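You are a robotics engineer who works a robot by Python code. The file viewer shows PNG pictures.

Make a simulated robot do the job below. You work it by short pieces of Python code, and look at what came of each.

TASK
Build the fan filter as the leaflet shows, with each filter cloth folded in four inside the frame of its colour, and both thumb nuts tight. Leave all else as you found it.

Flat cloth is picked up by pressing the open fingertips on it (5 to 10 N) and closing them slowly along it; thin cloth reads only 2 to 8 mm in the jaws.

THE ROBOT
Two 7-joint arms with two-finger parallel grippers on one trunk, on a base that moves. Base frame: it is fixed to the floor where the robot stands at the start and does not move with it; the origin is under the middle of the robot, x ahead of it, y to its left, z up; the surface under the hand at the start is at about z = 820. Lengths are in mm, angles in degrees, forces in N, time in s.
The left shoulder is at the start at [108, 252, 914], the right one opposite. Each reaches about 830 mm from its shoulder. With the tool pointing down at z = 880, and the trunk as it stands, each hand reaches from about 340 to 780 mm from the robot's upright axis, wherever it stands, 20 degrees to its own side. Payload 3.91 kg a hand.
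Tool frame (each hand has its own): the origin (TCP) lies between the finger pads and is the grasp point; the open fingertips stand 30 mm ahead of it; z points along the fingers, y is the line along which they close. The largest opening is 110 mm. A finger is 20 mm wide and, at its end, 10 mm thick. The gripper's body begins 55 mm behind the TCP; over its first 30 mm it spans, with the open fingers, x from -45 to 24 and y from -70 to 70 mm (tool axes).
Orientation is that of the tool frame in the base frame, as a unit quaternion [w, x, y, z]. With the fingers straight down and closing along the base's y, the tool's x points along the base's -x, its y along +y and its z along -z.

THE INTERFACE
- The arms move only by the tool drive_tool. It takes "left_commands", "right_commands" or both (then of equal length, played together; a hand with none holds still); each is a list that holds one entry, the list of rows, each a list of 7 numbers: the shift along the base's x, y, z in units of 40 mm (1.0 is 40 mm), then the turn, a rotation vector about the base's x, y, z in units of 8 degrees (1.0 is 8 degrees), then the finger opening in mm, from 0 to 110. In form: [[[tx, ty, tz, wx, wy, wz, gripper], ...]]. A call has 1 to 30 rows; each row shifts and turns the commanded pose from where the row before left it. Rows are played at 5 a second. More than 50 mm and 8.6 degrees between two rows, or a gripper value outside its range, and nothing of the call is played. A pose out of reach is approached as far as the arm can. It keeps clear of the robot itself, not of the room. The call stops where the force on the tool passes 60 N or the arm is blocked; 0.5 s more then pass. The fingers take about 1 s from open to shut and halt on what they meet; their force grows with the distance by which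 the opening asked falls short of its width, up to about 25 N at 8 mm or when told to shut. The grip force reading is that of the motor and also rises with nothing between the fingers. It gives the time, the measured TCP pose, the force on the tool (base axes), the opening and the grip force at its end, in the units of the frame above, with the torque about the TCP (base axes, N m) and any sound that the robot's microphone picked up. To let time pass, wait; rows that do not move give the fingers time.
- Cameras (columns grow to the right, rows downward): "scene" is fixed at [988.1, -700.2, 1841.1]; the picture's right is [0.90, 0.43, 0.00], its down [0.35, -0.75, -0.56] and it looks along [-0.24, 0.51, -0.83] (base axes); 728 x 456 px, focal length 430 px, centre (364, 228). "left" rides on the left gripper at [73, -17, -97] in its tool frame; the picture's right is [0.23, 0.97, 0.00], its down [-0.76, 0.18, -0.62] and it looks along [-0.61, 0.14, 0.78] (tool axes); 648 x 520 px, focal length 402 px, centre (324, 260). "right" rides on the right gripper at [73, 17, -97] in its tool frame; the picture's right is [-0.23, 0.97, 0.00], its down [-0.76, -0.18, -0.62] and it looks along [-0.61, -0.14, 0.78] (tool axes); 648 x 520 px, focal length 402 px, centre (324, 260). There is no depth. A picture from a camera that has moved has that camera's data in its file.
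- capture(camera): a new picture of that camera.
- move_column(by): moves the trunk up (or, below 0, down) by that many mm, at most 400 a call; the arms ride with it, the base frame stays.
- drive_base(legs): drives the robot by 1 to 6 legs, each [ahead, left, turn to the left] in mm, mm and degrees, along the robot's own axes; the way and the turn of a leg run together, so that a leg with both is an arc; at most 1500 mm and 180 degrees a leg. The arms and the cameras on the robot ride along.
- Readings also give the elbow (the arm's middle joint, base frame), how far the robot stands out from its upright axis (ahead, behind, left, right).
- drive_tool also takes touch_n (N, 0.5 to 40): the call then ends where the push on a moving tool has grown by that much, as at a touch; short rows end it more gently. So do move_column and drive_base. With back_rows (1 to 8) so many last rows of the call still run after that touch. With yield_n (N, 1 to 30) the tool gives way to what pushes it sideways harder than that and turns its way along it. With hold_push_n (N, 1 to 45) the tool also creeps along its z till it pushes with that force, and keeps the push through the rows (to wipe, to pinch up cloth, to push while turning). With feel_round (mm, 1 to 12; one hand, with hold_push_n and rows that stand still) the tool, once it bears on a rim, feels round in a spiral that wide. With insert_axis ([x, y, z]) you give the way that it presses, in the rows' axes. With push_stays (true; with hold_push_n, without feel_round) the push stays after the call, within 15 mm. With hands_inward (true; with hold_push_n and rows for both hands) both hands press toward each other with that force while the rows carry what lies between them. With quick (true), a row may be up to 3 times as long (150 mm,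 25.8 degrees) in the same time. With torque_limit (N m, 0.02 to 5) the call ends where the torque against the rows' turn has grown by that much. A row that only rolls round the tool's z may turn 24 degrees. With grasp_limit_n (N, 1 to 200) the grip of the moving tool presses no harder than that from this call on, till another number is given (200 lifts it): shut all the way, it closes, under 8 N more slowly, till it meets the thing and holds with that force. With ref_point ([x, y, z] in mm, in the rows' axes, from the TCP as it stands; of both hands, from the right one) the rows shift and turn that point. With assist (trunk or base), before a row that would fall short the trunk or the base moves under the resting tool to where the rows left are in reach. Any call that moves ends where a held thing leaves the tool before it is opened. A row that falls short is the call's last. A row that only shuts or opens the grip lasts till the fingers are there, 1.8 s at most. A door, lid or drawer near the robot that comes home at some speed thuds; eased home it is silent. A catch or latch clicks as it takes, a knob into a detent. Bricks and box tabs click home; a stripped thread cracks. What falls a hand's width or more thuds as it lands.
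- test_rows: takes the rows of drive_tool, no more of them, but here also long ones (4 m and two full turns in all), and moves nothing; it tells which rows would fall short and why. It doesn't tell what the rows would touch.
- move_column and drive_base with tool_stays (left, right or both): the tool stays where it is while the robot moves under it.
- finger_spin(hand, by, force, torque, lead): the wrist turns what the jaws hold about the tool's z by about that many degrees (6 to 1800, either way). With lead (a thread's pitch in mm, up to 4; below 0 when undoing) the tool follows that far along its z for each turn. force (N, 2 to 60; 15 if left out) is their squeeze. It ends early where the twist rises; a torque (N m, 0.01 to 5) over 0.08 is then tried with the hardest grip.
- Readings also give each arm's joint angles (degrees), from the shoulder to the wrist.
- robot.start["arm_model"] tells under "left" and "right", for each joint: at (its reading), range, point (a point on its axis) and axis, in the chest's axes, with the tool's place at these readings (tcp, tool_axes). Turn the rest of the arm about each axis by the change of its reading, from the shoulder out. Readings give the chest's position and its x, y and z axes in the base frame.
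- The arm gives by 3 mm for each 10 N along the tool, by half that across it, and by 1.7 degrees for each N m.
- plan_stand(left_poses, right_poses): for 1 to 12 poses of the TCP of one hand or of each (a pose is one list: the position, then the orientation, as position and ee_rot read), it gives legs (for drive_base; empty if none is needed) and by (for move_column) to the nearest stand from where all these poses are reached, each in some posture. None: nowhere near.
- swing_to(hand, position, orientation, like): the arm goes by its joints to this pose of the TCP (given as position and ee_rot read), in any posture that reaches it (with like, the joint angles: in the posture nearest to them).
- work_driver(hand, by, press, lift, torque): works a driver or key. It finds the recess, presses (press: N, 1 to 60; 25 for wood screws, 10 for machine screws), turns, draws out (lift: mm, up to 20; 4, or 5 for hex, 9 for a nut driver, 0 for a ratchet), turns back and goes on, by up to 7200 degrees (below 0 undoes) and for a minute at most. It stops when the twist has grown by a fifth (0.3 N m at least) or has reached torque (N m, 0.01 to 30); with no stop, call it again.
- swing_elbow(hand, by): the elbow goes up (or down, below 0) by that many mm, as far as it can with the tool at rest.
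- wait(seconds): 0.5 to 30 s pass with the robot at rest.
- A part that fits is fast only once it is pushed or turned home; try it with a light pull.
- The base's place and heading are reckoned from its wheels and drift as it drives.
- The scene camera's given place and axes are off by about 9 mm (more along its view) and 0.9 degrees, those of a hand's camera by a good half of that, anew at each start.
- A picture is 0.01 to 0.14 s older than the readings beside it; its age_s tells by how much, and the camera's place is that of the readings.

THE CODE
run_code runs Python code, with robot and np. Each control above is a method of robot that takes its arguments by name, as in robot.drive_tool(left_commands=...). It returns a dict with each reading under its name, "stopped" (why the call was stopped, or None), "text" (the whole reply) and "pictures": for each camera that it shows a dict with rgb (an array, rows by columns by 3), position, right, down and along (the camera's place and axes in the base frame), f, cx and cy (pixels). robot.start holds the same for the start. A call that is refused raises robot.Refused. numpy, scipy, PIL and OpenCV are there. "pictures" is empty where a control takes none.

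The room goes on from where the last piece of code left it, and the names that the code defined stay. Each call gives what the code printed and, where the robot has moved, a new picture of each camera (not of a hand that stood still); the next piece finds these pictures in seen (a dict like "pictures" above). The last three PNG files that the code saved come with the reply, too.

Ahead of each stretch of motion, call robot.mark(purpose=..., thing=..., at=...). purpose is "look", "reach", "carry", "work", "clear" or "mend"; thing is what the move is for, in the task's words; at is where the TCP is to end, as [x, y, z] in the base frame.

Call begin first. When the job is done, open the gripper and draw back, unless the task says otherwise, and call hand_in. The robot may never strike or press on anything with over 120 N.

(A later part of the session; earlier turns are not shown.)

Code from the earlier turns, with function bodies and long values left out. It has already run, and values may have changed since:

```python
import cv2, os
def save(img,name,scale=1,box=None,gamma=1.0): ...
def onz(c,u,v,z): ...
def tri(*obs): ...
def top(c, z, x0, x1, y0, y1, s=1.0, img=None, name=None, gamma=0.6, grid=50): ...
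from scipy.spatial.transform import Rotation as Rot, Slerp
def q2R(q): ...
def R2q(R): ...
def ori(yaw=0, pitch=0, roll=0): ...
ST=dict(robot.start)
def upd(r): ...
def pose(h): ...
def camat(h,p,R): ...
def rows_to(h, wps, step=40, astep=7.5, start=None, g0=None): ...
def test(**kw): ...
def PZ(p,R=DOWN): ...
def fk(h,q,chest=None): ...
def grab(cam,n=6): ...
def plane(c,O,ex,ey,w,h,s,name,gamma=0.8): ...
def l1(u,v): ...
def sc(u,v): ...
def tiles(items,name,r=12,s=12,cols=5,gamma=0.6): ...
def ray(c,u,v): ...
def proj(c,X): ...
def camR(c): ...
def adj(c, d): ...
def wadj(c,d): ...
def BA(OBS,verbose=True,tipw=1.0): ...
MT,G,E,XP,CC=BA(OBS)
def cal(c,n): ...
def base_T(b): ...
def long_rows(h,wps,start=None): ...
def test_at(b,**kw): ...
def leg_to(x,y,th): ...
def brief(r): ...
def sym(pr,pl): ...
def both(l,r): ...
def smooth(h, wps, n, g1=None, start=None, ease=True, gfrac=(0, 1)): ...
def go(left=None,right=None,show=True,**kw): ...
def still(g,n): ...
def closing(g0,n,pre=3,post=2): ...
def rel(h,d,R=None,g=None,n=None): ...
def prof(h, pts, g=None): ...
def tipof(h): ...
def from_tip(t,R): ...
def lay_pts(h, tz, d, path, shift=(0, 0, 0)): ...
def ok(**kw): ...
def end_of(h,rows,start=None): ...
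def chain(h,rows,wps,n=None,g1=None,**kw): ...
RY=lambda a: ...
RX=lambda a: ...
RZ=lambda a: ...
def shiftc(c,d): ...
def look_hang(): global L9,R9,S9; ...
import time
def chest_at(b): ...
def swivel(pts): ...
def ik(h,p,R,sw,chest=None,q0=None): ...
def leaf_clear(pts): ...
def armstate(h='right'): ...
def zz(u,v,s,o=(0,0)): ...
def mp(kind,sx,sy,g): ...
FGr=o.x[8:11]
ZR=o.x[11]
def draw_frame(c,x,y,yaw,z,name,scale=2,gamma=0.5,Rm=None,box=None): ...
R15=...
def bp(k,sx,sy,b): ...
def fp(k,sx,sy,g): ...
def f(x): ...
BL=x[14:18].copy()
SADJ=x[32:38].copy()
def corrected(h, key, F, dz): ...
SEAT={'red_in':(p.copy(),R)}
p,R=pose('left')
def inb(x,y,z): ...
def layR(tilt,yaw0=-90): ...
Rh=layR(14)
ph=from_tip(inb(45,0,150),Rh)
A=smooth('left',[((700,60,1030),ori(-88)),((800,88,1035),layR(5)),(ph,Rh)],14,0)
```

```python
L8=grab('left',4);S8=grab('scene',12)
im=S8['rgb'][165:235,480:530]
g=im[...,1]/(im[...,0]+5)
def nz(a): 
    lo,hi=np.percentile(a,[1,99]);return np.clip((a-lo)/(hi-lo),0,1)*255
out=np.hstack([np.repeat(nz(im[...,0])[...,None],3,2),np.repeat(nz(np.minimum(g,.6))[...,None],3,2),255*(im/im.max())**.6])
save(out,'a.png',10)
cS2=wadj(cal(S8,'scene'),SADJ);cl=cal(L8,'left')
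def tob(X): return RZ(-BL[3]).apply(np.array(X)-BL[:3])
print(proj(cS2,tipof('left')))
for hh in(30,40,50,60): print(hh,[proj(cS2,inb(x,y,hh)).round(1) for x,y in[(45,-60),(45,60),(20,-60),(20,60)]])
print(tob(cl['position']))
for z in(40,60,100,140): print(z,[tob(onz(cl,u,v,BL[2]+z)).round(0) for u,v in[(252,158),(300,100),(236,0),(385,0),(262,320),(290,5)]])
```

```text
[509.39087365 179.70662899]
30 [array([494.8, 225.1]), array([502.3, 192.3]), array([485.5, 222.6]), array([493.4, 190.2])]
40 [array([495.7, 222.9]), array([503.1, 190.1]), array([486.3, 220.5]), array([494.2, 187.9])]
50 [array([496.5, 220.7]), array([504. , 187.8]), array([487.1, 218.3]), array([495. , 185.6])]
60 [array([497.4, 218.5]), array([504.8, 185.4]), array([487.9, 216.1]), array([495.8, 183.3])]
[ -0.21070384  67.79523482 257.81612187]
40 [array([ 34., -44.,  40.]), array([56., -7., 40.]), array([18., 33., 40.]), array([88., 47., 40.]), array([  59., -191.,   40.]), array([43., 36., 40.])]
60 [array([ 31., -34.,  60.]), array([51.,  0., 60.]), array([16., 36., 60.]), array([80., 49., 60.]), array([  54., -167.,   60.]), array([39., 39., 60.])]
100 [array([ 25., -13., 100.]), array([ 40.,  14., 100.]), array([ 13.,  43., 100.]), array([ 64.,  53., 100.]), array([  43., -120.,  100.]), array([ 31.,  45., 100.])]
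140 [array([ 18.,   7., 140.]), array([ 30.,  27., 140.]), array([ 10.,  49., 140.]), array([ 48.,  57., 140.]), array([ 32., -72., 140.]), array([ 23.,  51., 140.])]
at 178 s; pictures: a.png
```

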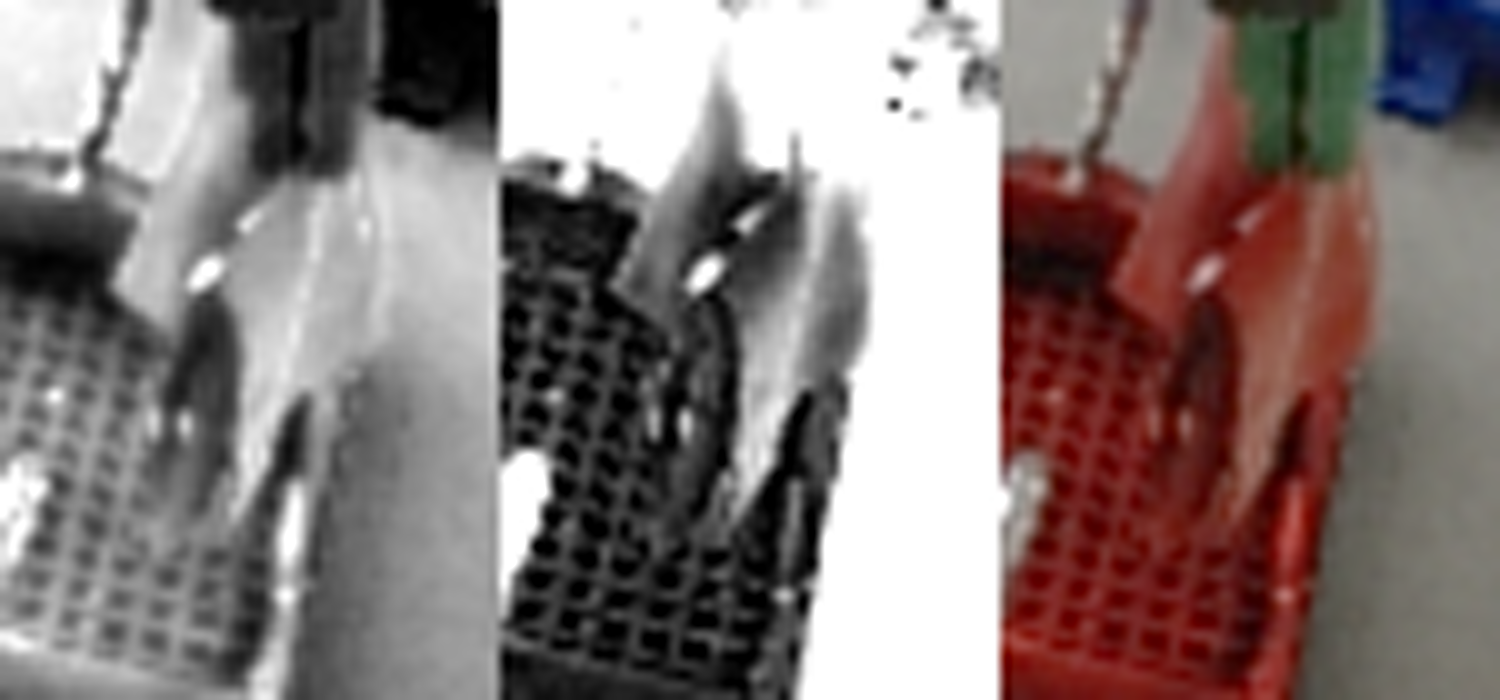

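```python
def inb_pts(path,y=0,yaw0=-90):
    out=[]
    for x,hh,tl,g in path:
        R=layR(tl,yaw0);out.append((from_tip(inb(x,y,hh),R),R,g))
    return out
path=[(62,152,18,0),(85,150,23,0),(104,140,27,0),(110,124,28,0),(103,115,28,0),(86,111,28,0),(65,102,28,0),(42,90,28,0),(18,75,28,0),(-4,58,28,0),(-22,42,28,0),(-35,30,28,0),(-42,23,28,0),(-44,21,28,0)]
A=prof('left',inb_pts(path))
robot.mark(purpose='carry',thing='red filter cloth',at=[float(v) for v in inb_pts(path)[-1][0]])
if ok(left=A):
    r=go(left=A)
    L8=grab('left',4);S8=grab('scene',8)
    save(L8['rgb'],'a.png',2.2,(0,0,648,420),0.6)
    save(S8['rgb'],'b.png',10,(430,160,540,260),0.6)
```

```text
t 180.6 stopped: None
left [890.0, 94.7, 890.3] ypr [-84.9  -0.1  28. ] F [0.8, -0.8, 0.7] T [0.13, 0.16, 0.06] w 3.4 24.8 el [693.3, 354.1, 1165.9] q [97, 18, -107, 88, 52, -68, 0]
right [891.9, -320.4, 1070.3] ypr [90.2 -0.  -0.2] F [-0.2, 0.1, -0.3] T [0.0, -0.01, -0.01] w 29.5 0.1 el [611.0, -448.1, 1269.0] q [118, 48, -104, 79, 99, -87, -60]
["left joints allow a turn about the tool's z of: [190.0, -230.0]"]
at 181 s; pictures: scene, left, a.png, b.png
```

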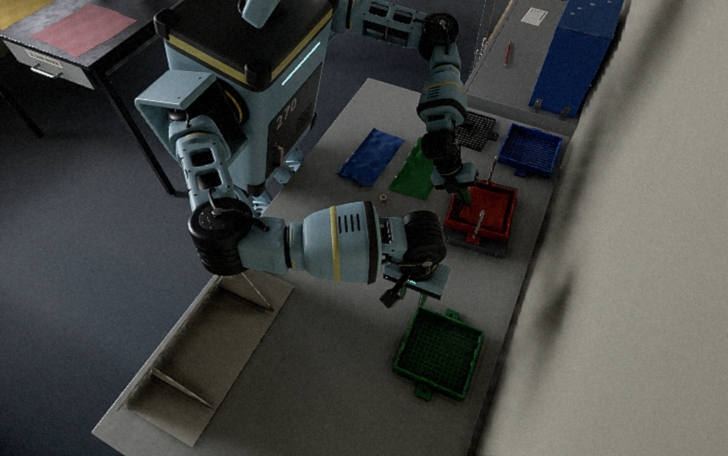

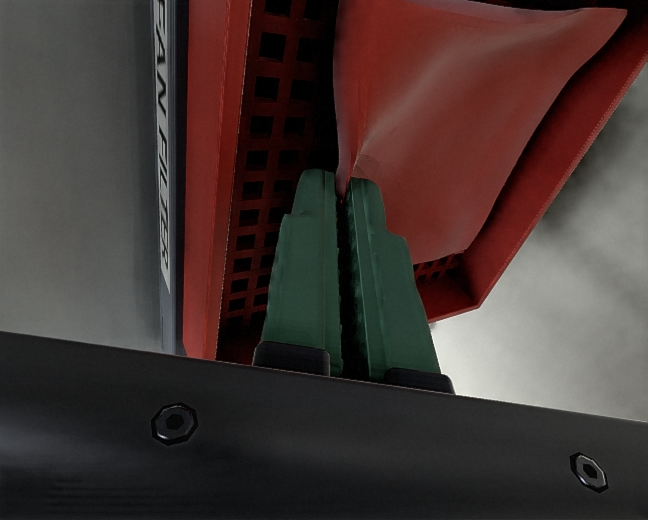

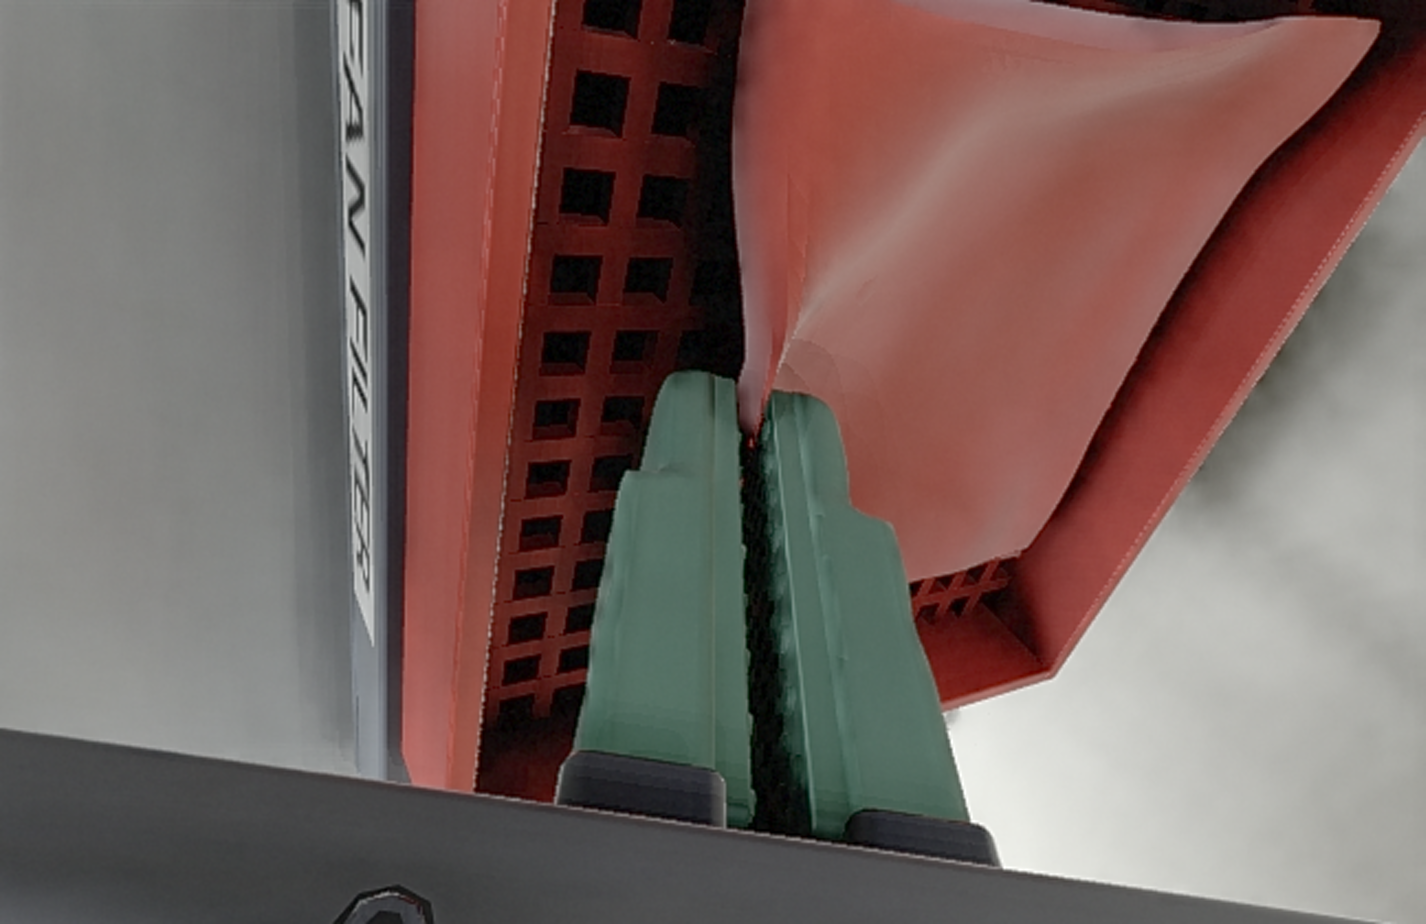

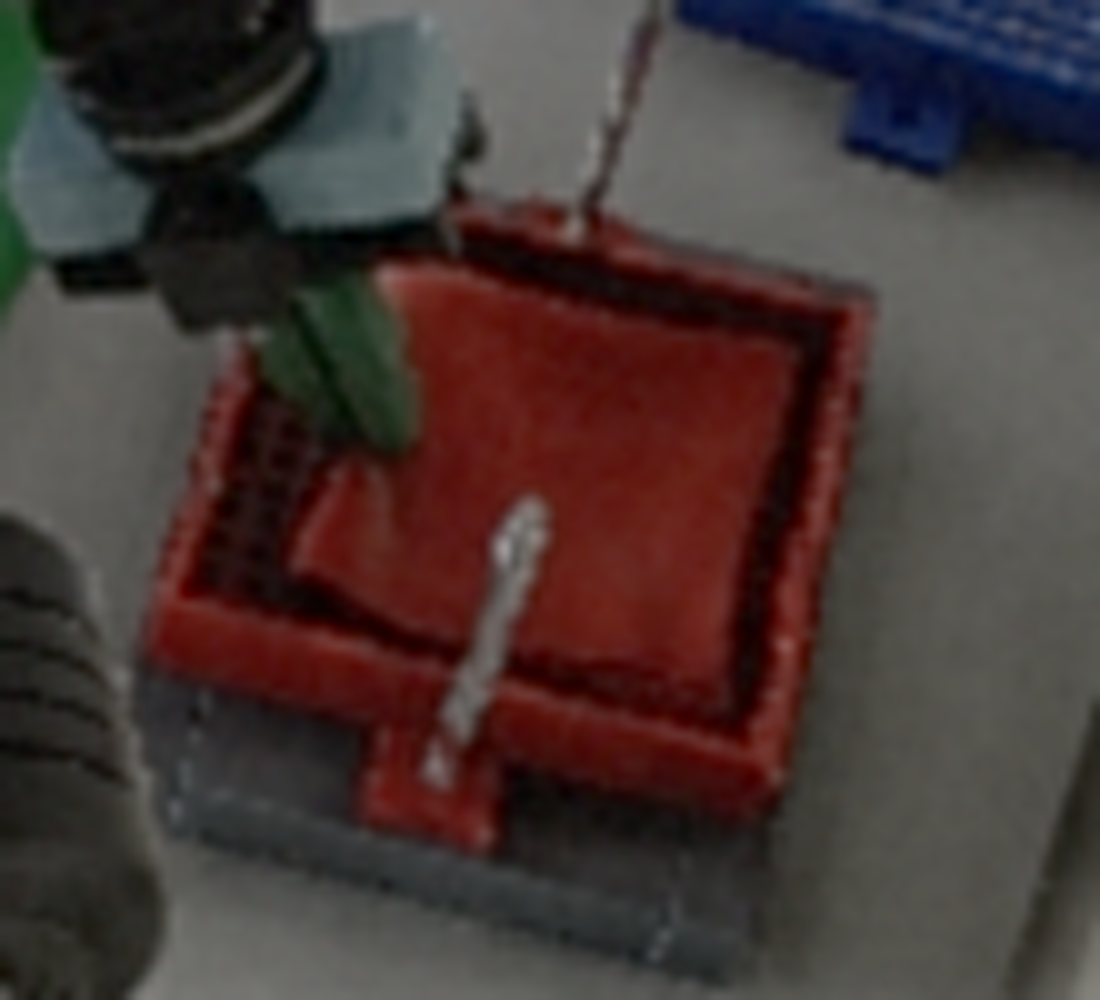

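```python
path=[(-47,19,27,0),(-48,18,25,8),(-49,17,19,13),(-52,15,12,13),(-55,13,5,13),(-56,16,0,13),(-56,34,0,16),(-52,65,0,24)]
A=prof('left',inb_pts(path))
Robs=RX(-20)*ori(-90)
A=chain('left',A,[(inb(-30,10,170),layR(0)),(inb(-5,30,185),layR(0))],5,110)
robot.mark(purpose='clear',thing='red filter cloth',at=[float(v) for v in inb(-5,30,185)])
if ok(left=A):
    r=go(left=A)
    L8=grab('left',6);S8=grab('scene',8)
    save(L8['rgb'],'a.png',2.4,(0,0,648,400),0.65)
    save(S8['rgb'],'b.png',10,(430,160,540,260),0.6)
```

```text
t 183.7 stopped: None
left [939.3, 127.9, 1028.0] ypr [-85.1   0.2   0.2] F [1.7, -1.9, 1.0] T [0.27, 0.22, 0.0] w 110.0 0.1 el [702.0, 326.9, 1224.1] q [106, 13, -92, 58, 91, -88, -40]
right [891.9, -320.5, 1070.1] ypr [90.2 -0.  -0.2] F [0.1, 0.2, -0.5] T [-0.03, 0.03, -0.01] w 29.5 0.0 el [611.0, -448.0, 1269.8] q [118, 48, -104, 79, 99, -87, -60]
["left joints allow a turn about the tool's z of: [130.0, -210.0]"]
at 184 s; pictures: scene, left, a.png, b.png
```

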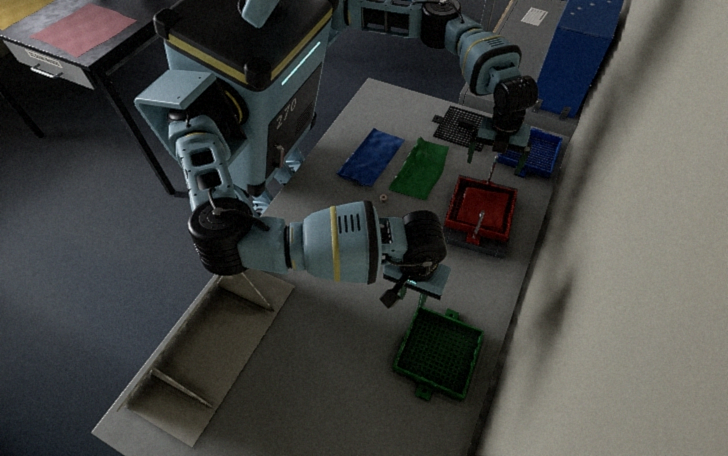

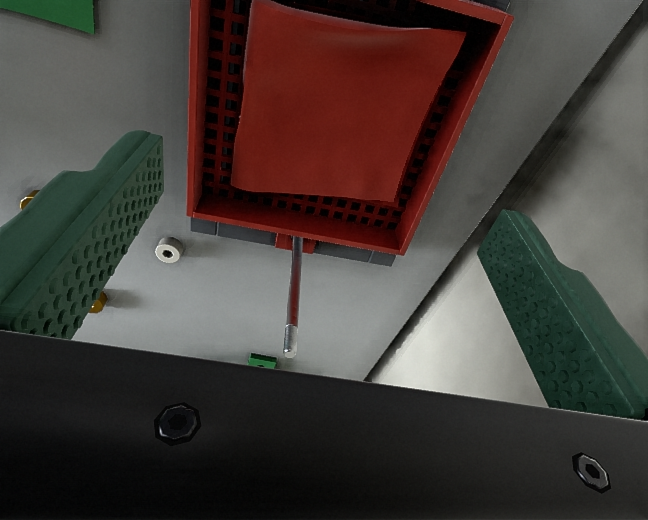

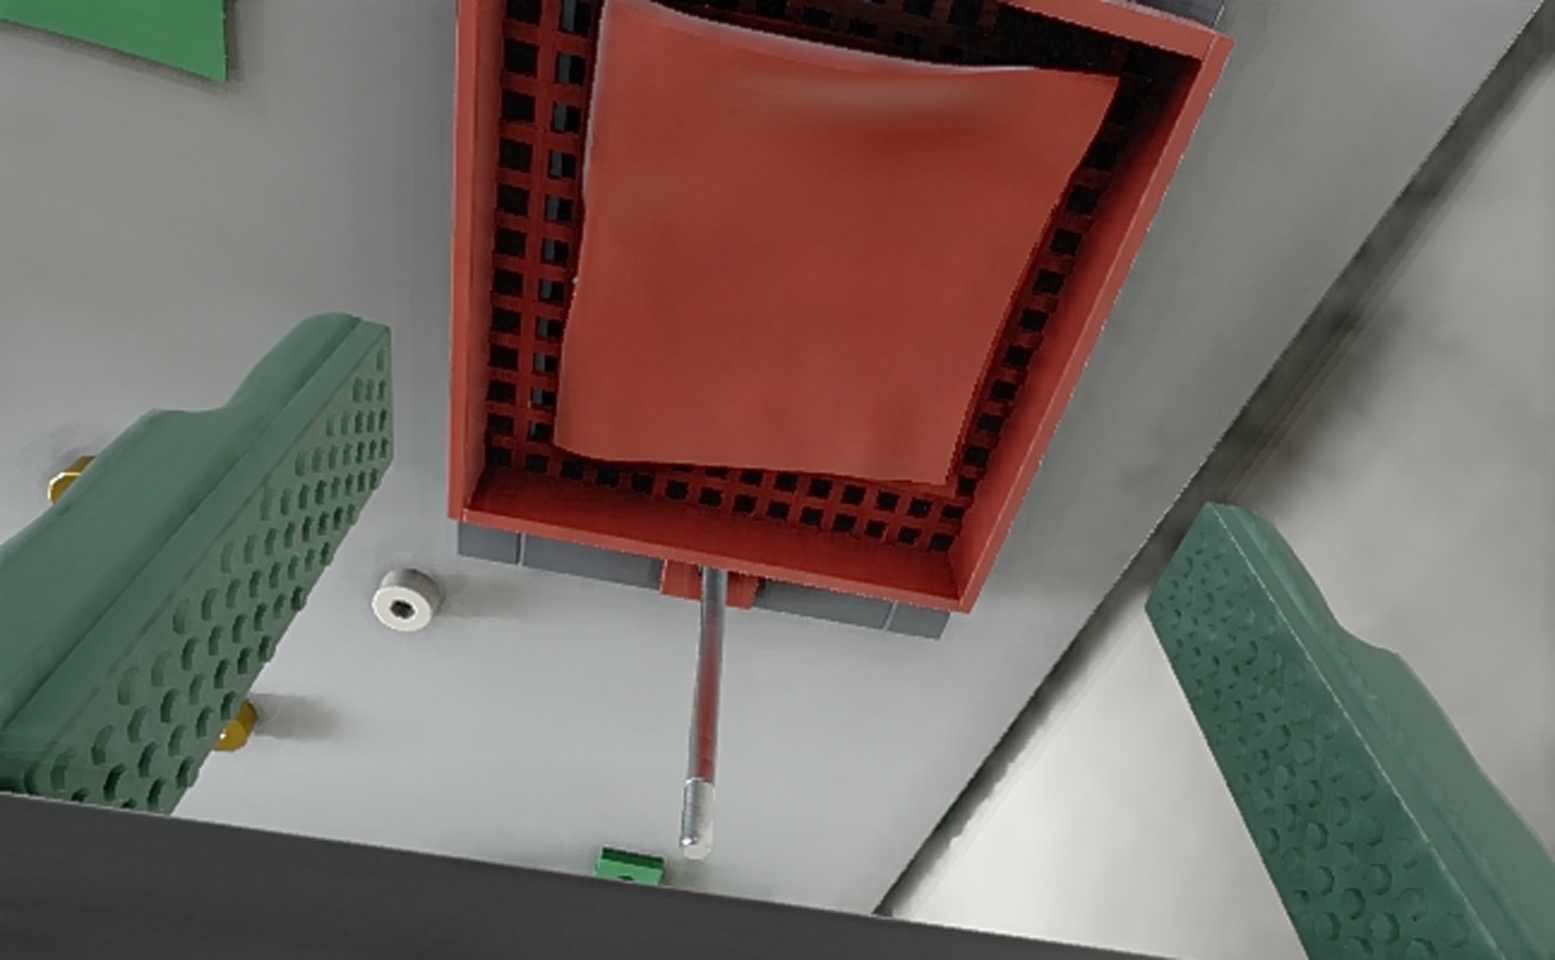

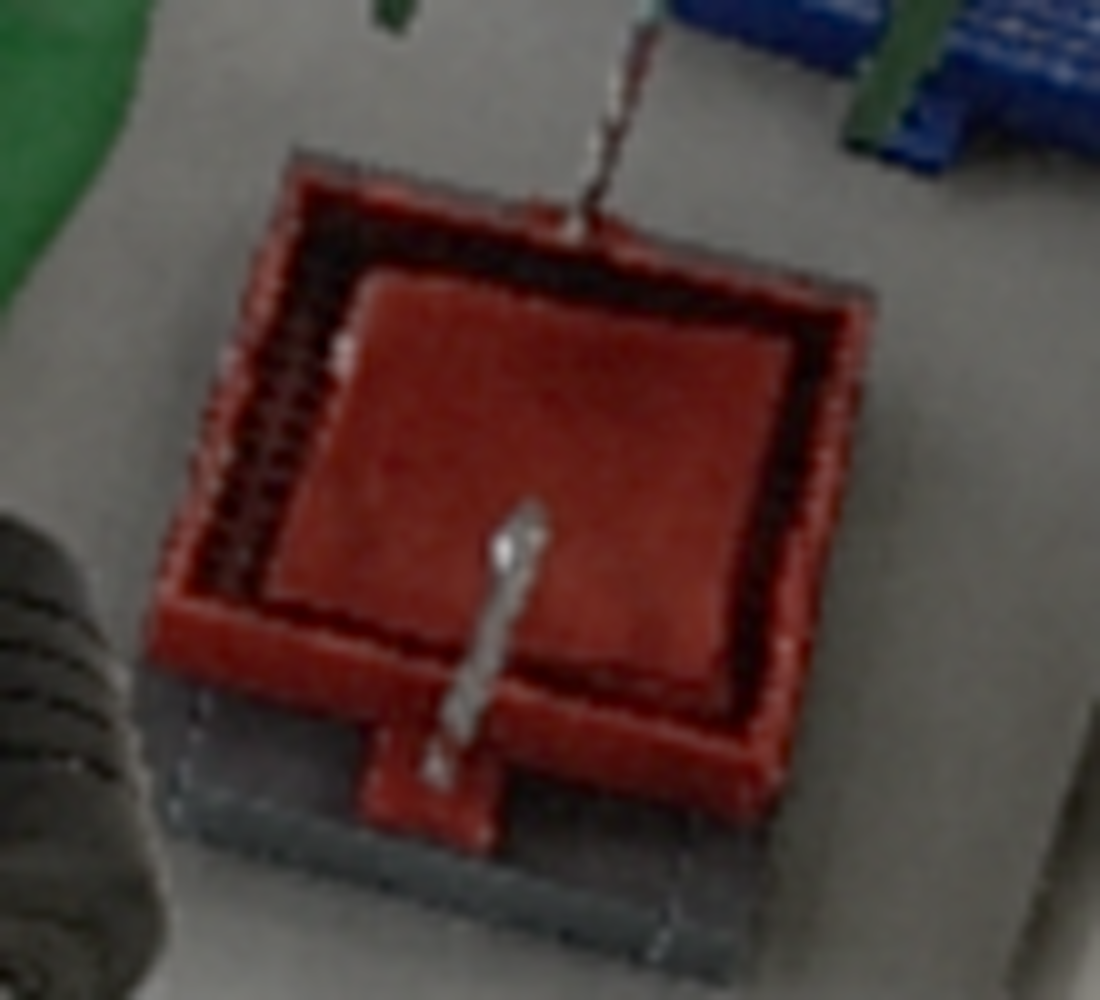

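```python
cl=cal(L8,'left');cS2=wadj(cal(S8,'scene'),SADJ)
for a,b in[((231,185),(456.8,218.8)),((465,32),(509,194)),((394,201),(501.3,227.2)),((252,-1),(466.6,187.2))]:
    X,e=tri((cl,*a),(cS2,*b));print(tob(X).round(0),e)
q0=np.array(ST['right_joint angles']);pg=np.array([897.5,-323,893.])
q,e,err,pts=ik('right',pg,ori(89.9),30,None,q0);print(q,e,leaf_clear(pts))
for t in(.25,.5,.75):
    tt,Rt,pp=fk('right',q0+(q-q0)*t);print('  ',tt.round(0),leaf_clear(pp))
robot.mark(purpose='reach',thing='green frame',at=[897.5,-323,861])
r=upd(robot.swing_to(hand='right',position=pg.tolist(),orientation=R2q(ori(89.9)),like=[float(x) for x in q]));brief(r);armstate()
R19=grab('right',6)
draw_frame(cal(R19,'right'),FGr[0],FGr[1]-2,FGr[2],ZR,'a.png')
```

```text
[-57. -60.  14.] [array([0.7, 0.2]), array([-0.2, -0.1])]
[64. 70. 18.] [array([2.9, 0.2]), array([-0.6,  0.1])]
[ 64. -47.  11.] [array([1.2, 0.2]), array([-0.3,  0. ])]
[-55.  58.  17.] [array([0.5, 0.2]), array([-0.1, -0. ])]
[ 110.   40. -126.   71.  106.  -60.  -64.] [ 641. -416. 1228.] [144.0, 175.0, 216.0]
   [ 897. -317. 1022.] [164.0, 192.0, 241.0]
   [ 900. -316.  976.] [157.0, 186.0, 231.0]
   [ 899. -319.  931.] [150.0, 179.0, 222.0]
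t 185.0 stopped: None
left [939.2, 128.4, 1028.5] ypr [-85.1   0.3   0.2] F [1.6, -1.9, 0.6] T [0.28, 0.21, -0.01] w 110.0 0.0 el [702.0, 326.9, 1228.1] q [107, 13, -94, 58, 93, -88, -39]
right [897.5, -322.7, 892.9] ypr [90.2  0.1 -0.1] F [-0.2, 0.5, 0.0] T [-0.06, -0.02, -0.01] w 29.5 0.0 el [638.1, -420.9, 1216.9] q [108, 41, -121, 71, 102, -63, -63]
swivel 26.0 leaflet [137.0, 164.0, 210.0]
at 185 s; pictures: scene, right, a.png
```

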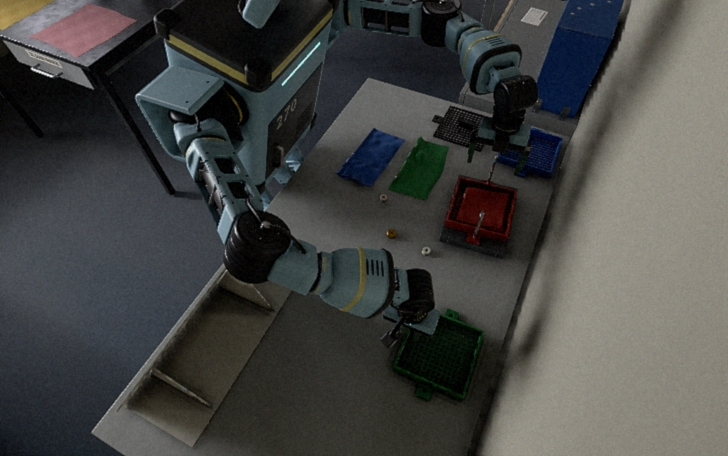

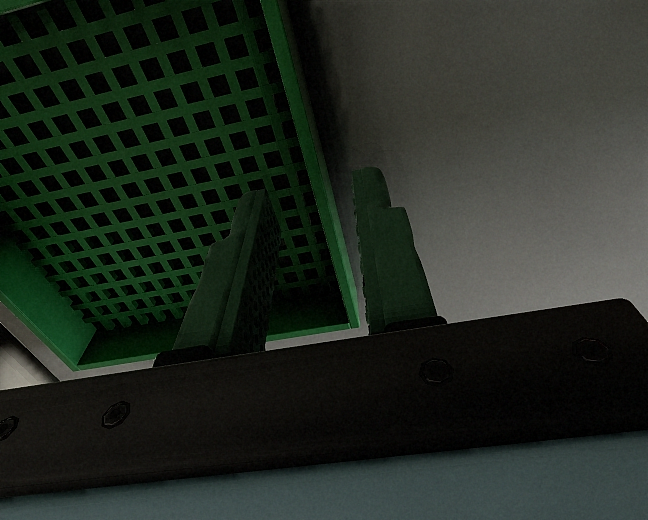

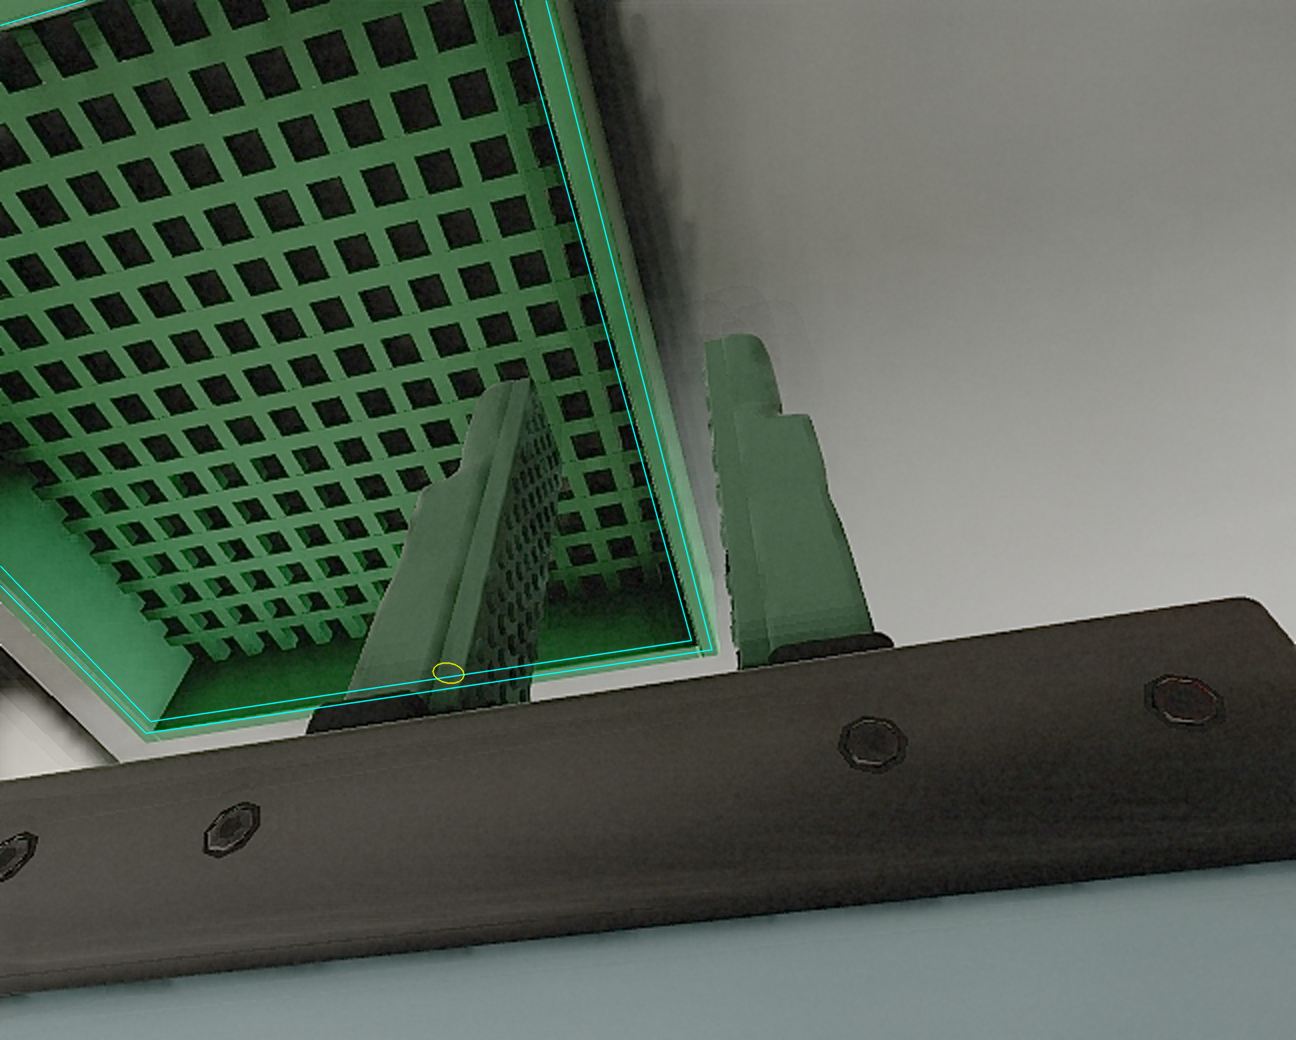

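```python
r=go(right=rows_to('right',[((897.2,-321,861),ori(89.9),22,1)]));armstate()
if r['right_ft_force'][2]<5:
    r=go(right=still(0,1))
    R20=grab('right',8)
def floor_view(c_img,h,zt,xr=(-45,45),yr=(-75,-18),s=6):
    c=adj(camat(h,np.zeros(3),Rot.identity()),MT[h])
    X,Y=np.meshgrid(np.arange(*xr,1/s),np.arange(*yr,1/s));uv=proj(c,np.stack([X,Y,np.full_like(X,zt)],-1)).astype(np.float32)
    g=cv2.remap(c_img['rgb'].max(2).astype(np.float32),uv[...,0],uv[...,1],cv2.INTER_CUBIC)
    g=np.log(np.maximum(g,1)+4);g=g-cv2.GaussianBlur(g,(0,0),8*s);return cv2.GaussianBlur(g/g.std(),(0,0),2)
def inhand_shift(a,b,h='right',zt=35.5,**kw):
    A_=floor_view(a,h,zt,**kw);B_=floor_view(b,h,zt,**kw);W=np.eye(2,3,dtype=np.float32)
    cc,W=cv2.findTransformECC(A_,B_,W,cv2.MOTION_AFFINE,(3,200,1e-6))
    ctr=np.array([A_.shape[1]/2,A_.shape[0]/2,1]);d=(W@ctr-ctr[:2])/6
    print('cc',round(cc,3),'shift (tool x,y)',d.round(2),'rot',np.degrees((W[1,0]-W[0,1])/2).round(2),'scale',W[0,0].round(4),W[1,1].round(4));return d,W,np.hstack([A_,B_])
d,W,im=inhand_shift(R15,R20);save(np.repeat(nz(im)[...,None],3,2),'a.png')
```

```text
t 185.7 stopped: None
left [939.0, 128.4, 1028.3] ypr [-85.1   0.3   0.2] F [1.8, -2.0, 1.2] T [0.28, 0.23, 0.0] w 110.0 0.1 el [702.0, 326.9, 1228.1] q [107, 13, -94, 58, 93, -88, -39]
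right [897.5, -321.3, 861.3] ypr [89.7  0.1 -0.1] F [-0.2, 0.2, 0.2] T [-0.03, -0.01, 0.0] w 21.6 0.0 el [642.0, -413.9, 1197.8] q [104, 40, -120, 68, 101, -60, -64]
["right joints allow a turn about the tool's z of: [240.0, -110.0]"]
swivel 26.0 leaflet [124.0, 151.0, 203.0]
t 186.3 stopped: None
left [939.2, 128.2, 1028.0] ypr [-85.1   0.2   0.2] F [1.8, -1.9, 0.7] T [0.27, 0.24, 0.01] w 110.0 0.0 el [702.0, 326.9, 1228.1] q [107, 13, -94, 58, 93, -88, -39]
right [897.5, -321.2, 860.9] ypr [89.7  0.1 -0.1] F [-0.5, 0.4, -0.3] T [-0.04, -0.05, 0.01] w 4.5 25.4 el [642.0, -413.9, 1197.8] q [104, 40, -120, 68, 101, -60, -64]
['left_mean force: [1.82, -1.99, 0.91]', 'right_mean force: [-0.24, 0.19, -0.22]', "right joints allow a turn about the tool's z of: [240.0, -110.0]"]
cc 0.969 shift (tool x,y) [-0.81 -1.62] rot -0.26 scale 1.0158 1.0181
at 186 s; pictures: scene, right, a.png
```

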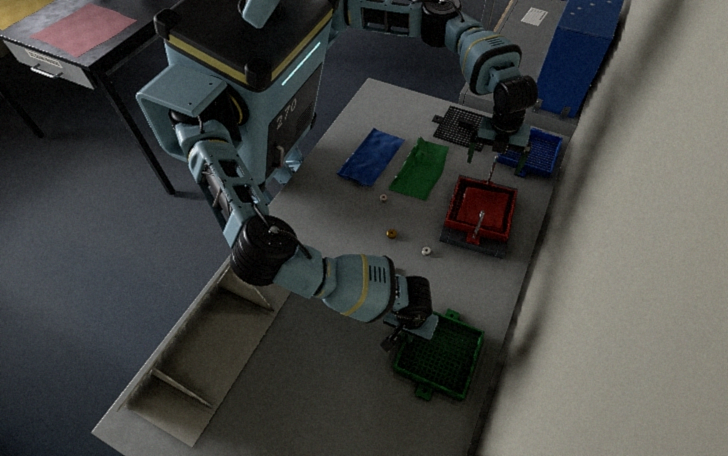

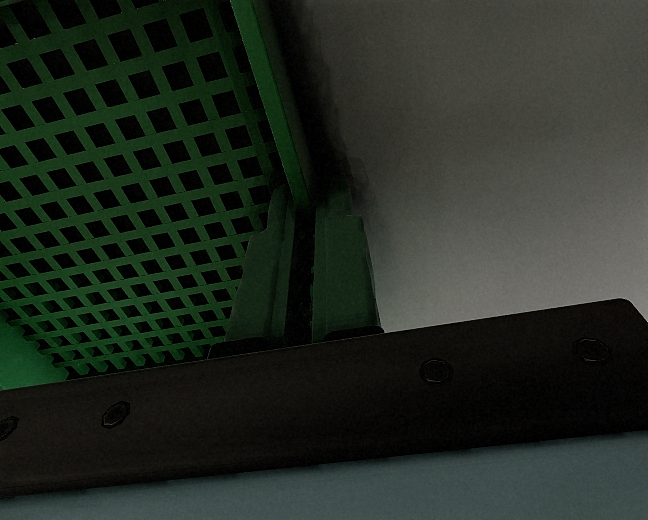

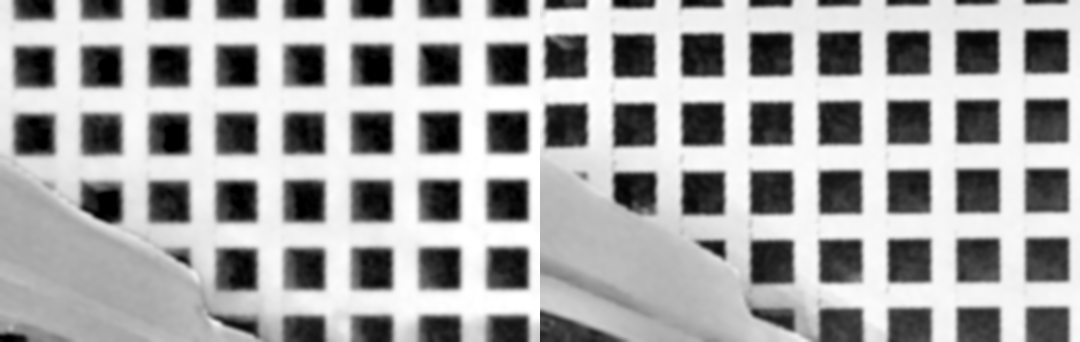

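```python
p,R=pose('right');ps,Rs=SEAT['red_in']
rows=prof('right',[(p+[0,0,8],R),(p+[0,0,32],R),(p+[0,2,68],R)],0)
rows=chain('right',rows,[((892,-300,1050),ori(90)),((875,-60,1060),ori(94)),((870.5,80,1050),Rs),((870.5,90.7,1026),Rs)],15,0)
Lr=smooth('left',[((930,220,1060),RX(-10)*ori(-88)),((920,294,1040),RX(-20)*ori(-90))],8,110)
A=both(Lr,rows)
print([end_of('right',rows[:i])[0].round(0).tolist() for i in range(4,19,2)])
if ok(**A):
    robot.mark(purpose='carry',thing='green frame',at=[870.5,90.7,1026])
    r=go(**A)
    L21=grab('left',8);R21=grab('right',8);S21=grab('scene',8)
    save(L21['rgb'],'a.png',3,(100,0,600,420),0.6)
    save(S21['rgb'],'b.png',6,(420,120,580,270),0.6)
```

```text
[[897.0, -314.0, 947.0], [892.0, -270.0, 996.0], [887.0, -209.0, 1023.0], [882.0, -144.0, 1038.0], [878.0, -77.0, 1046.0], [875.0, -9.0, 1047.0], [872.0, 58.0, 1041.0], [870.0, 91.0, 1026.0]]
t 190.3 stopped: None
left [920.4, 294.5, 1039.9] ypr [-89.9  19.9  -0.4] F [2.6, -2.3, 0.3] T [0.32, 0.32, -0.11] w 110.0 0.1 el [638.1, 482.1, 1207.9] q [102, 42, -84, 71, 104, -83, -62]
right [870.1, 90.7, 1026.7] ypr [95.2 -0.2 -0.5] F [0.1, 0.1, -1.6] T [-0.01, 0.14, 0.0] w 4.3 25.1 el [694.0, -157.9, 1271.0] q [116, -6, -110, 58, 110, -78, -35]
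["left joints allow a turn about the tool's z of: [110.0, -240.0]", "right joints allow a turn about the tool's z of: [210.0, -140.0]"]
at 190 s; pictures: scene, right, left, a.png, b.png
```

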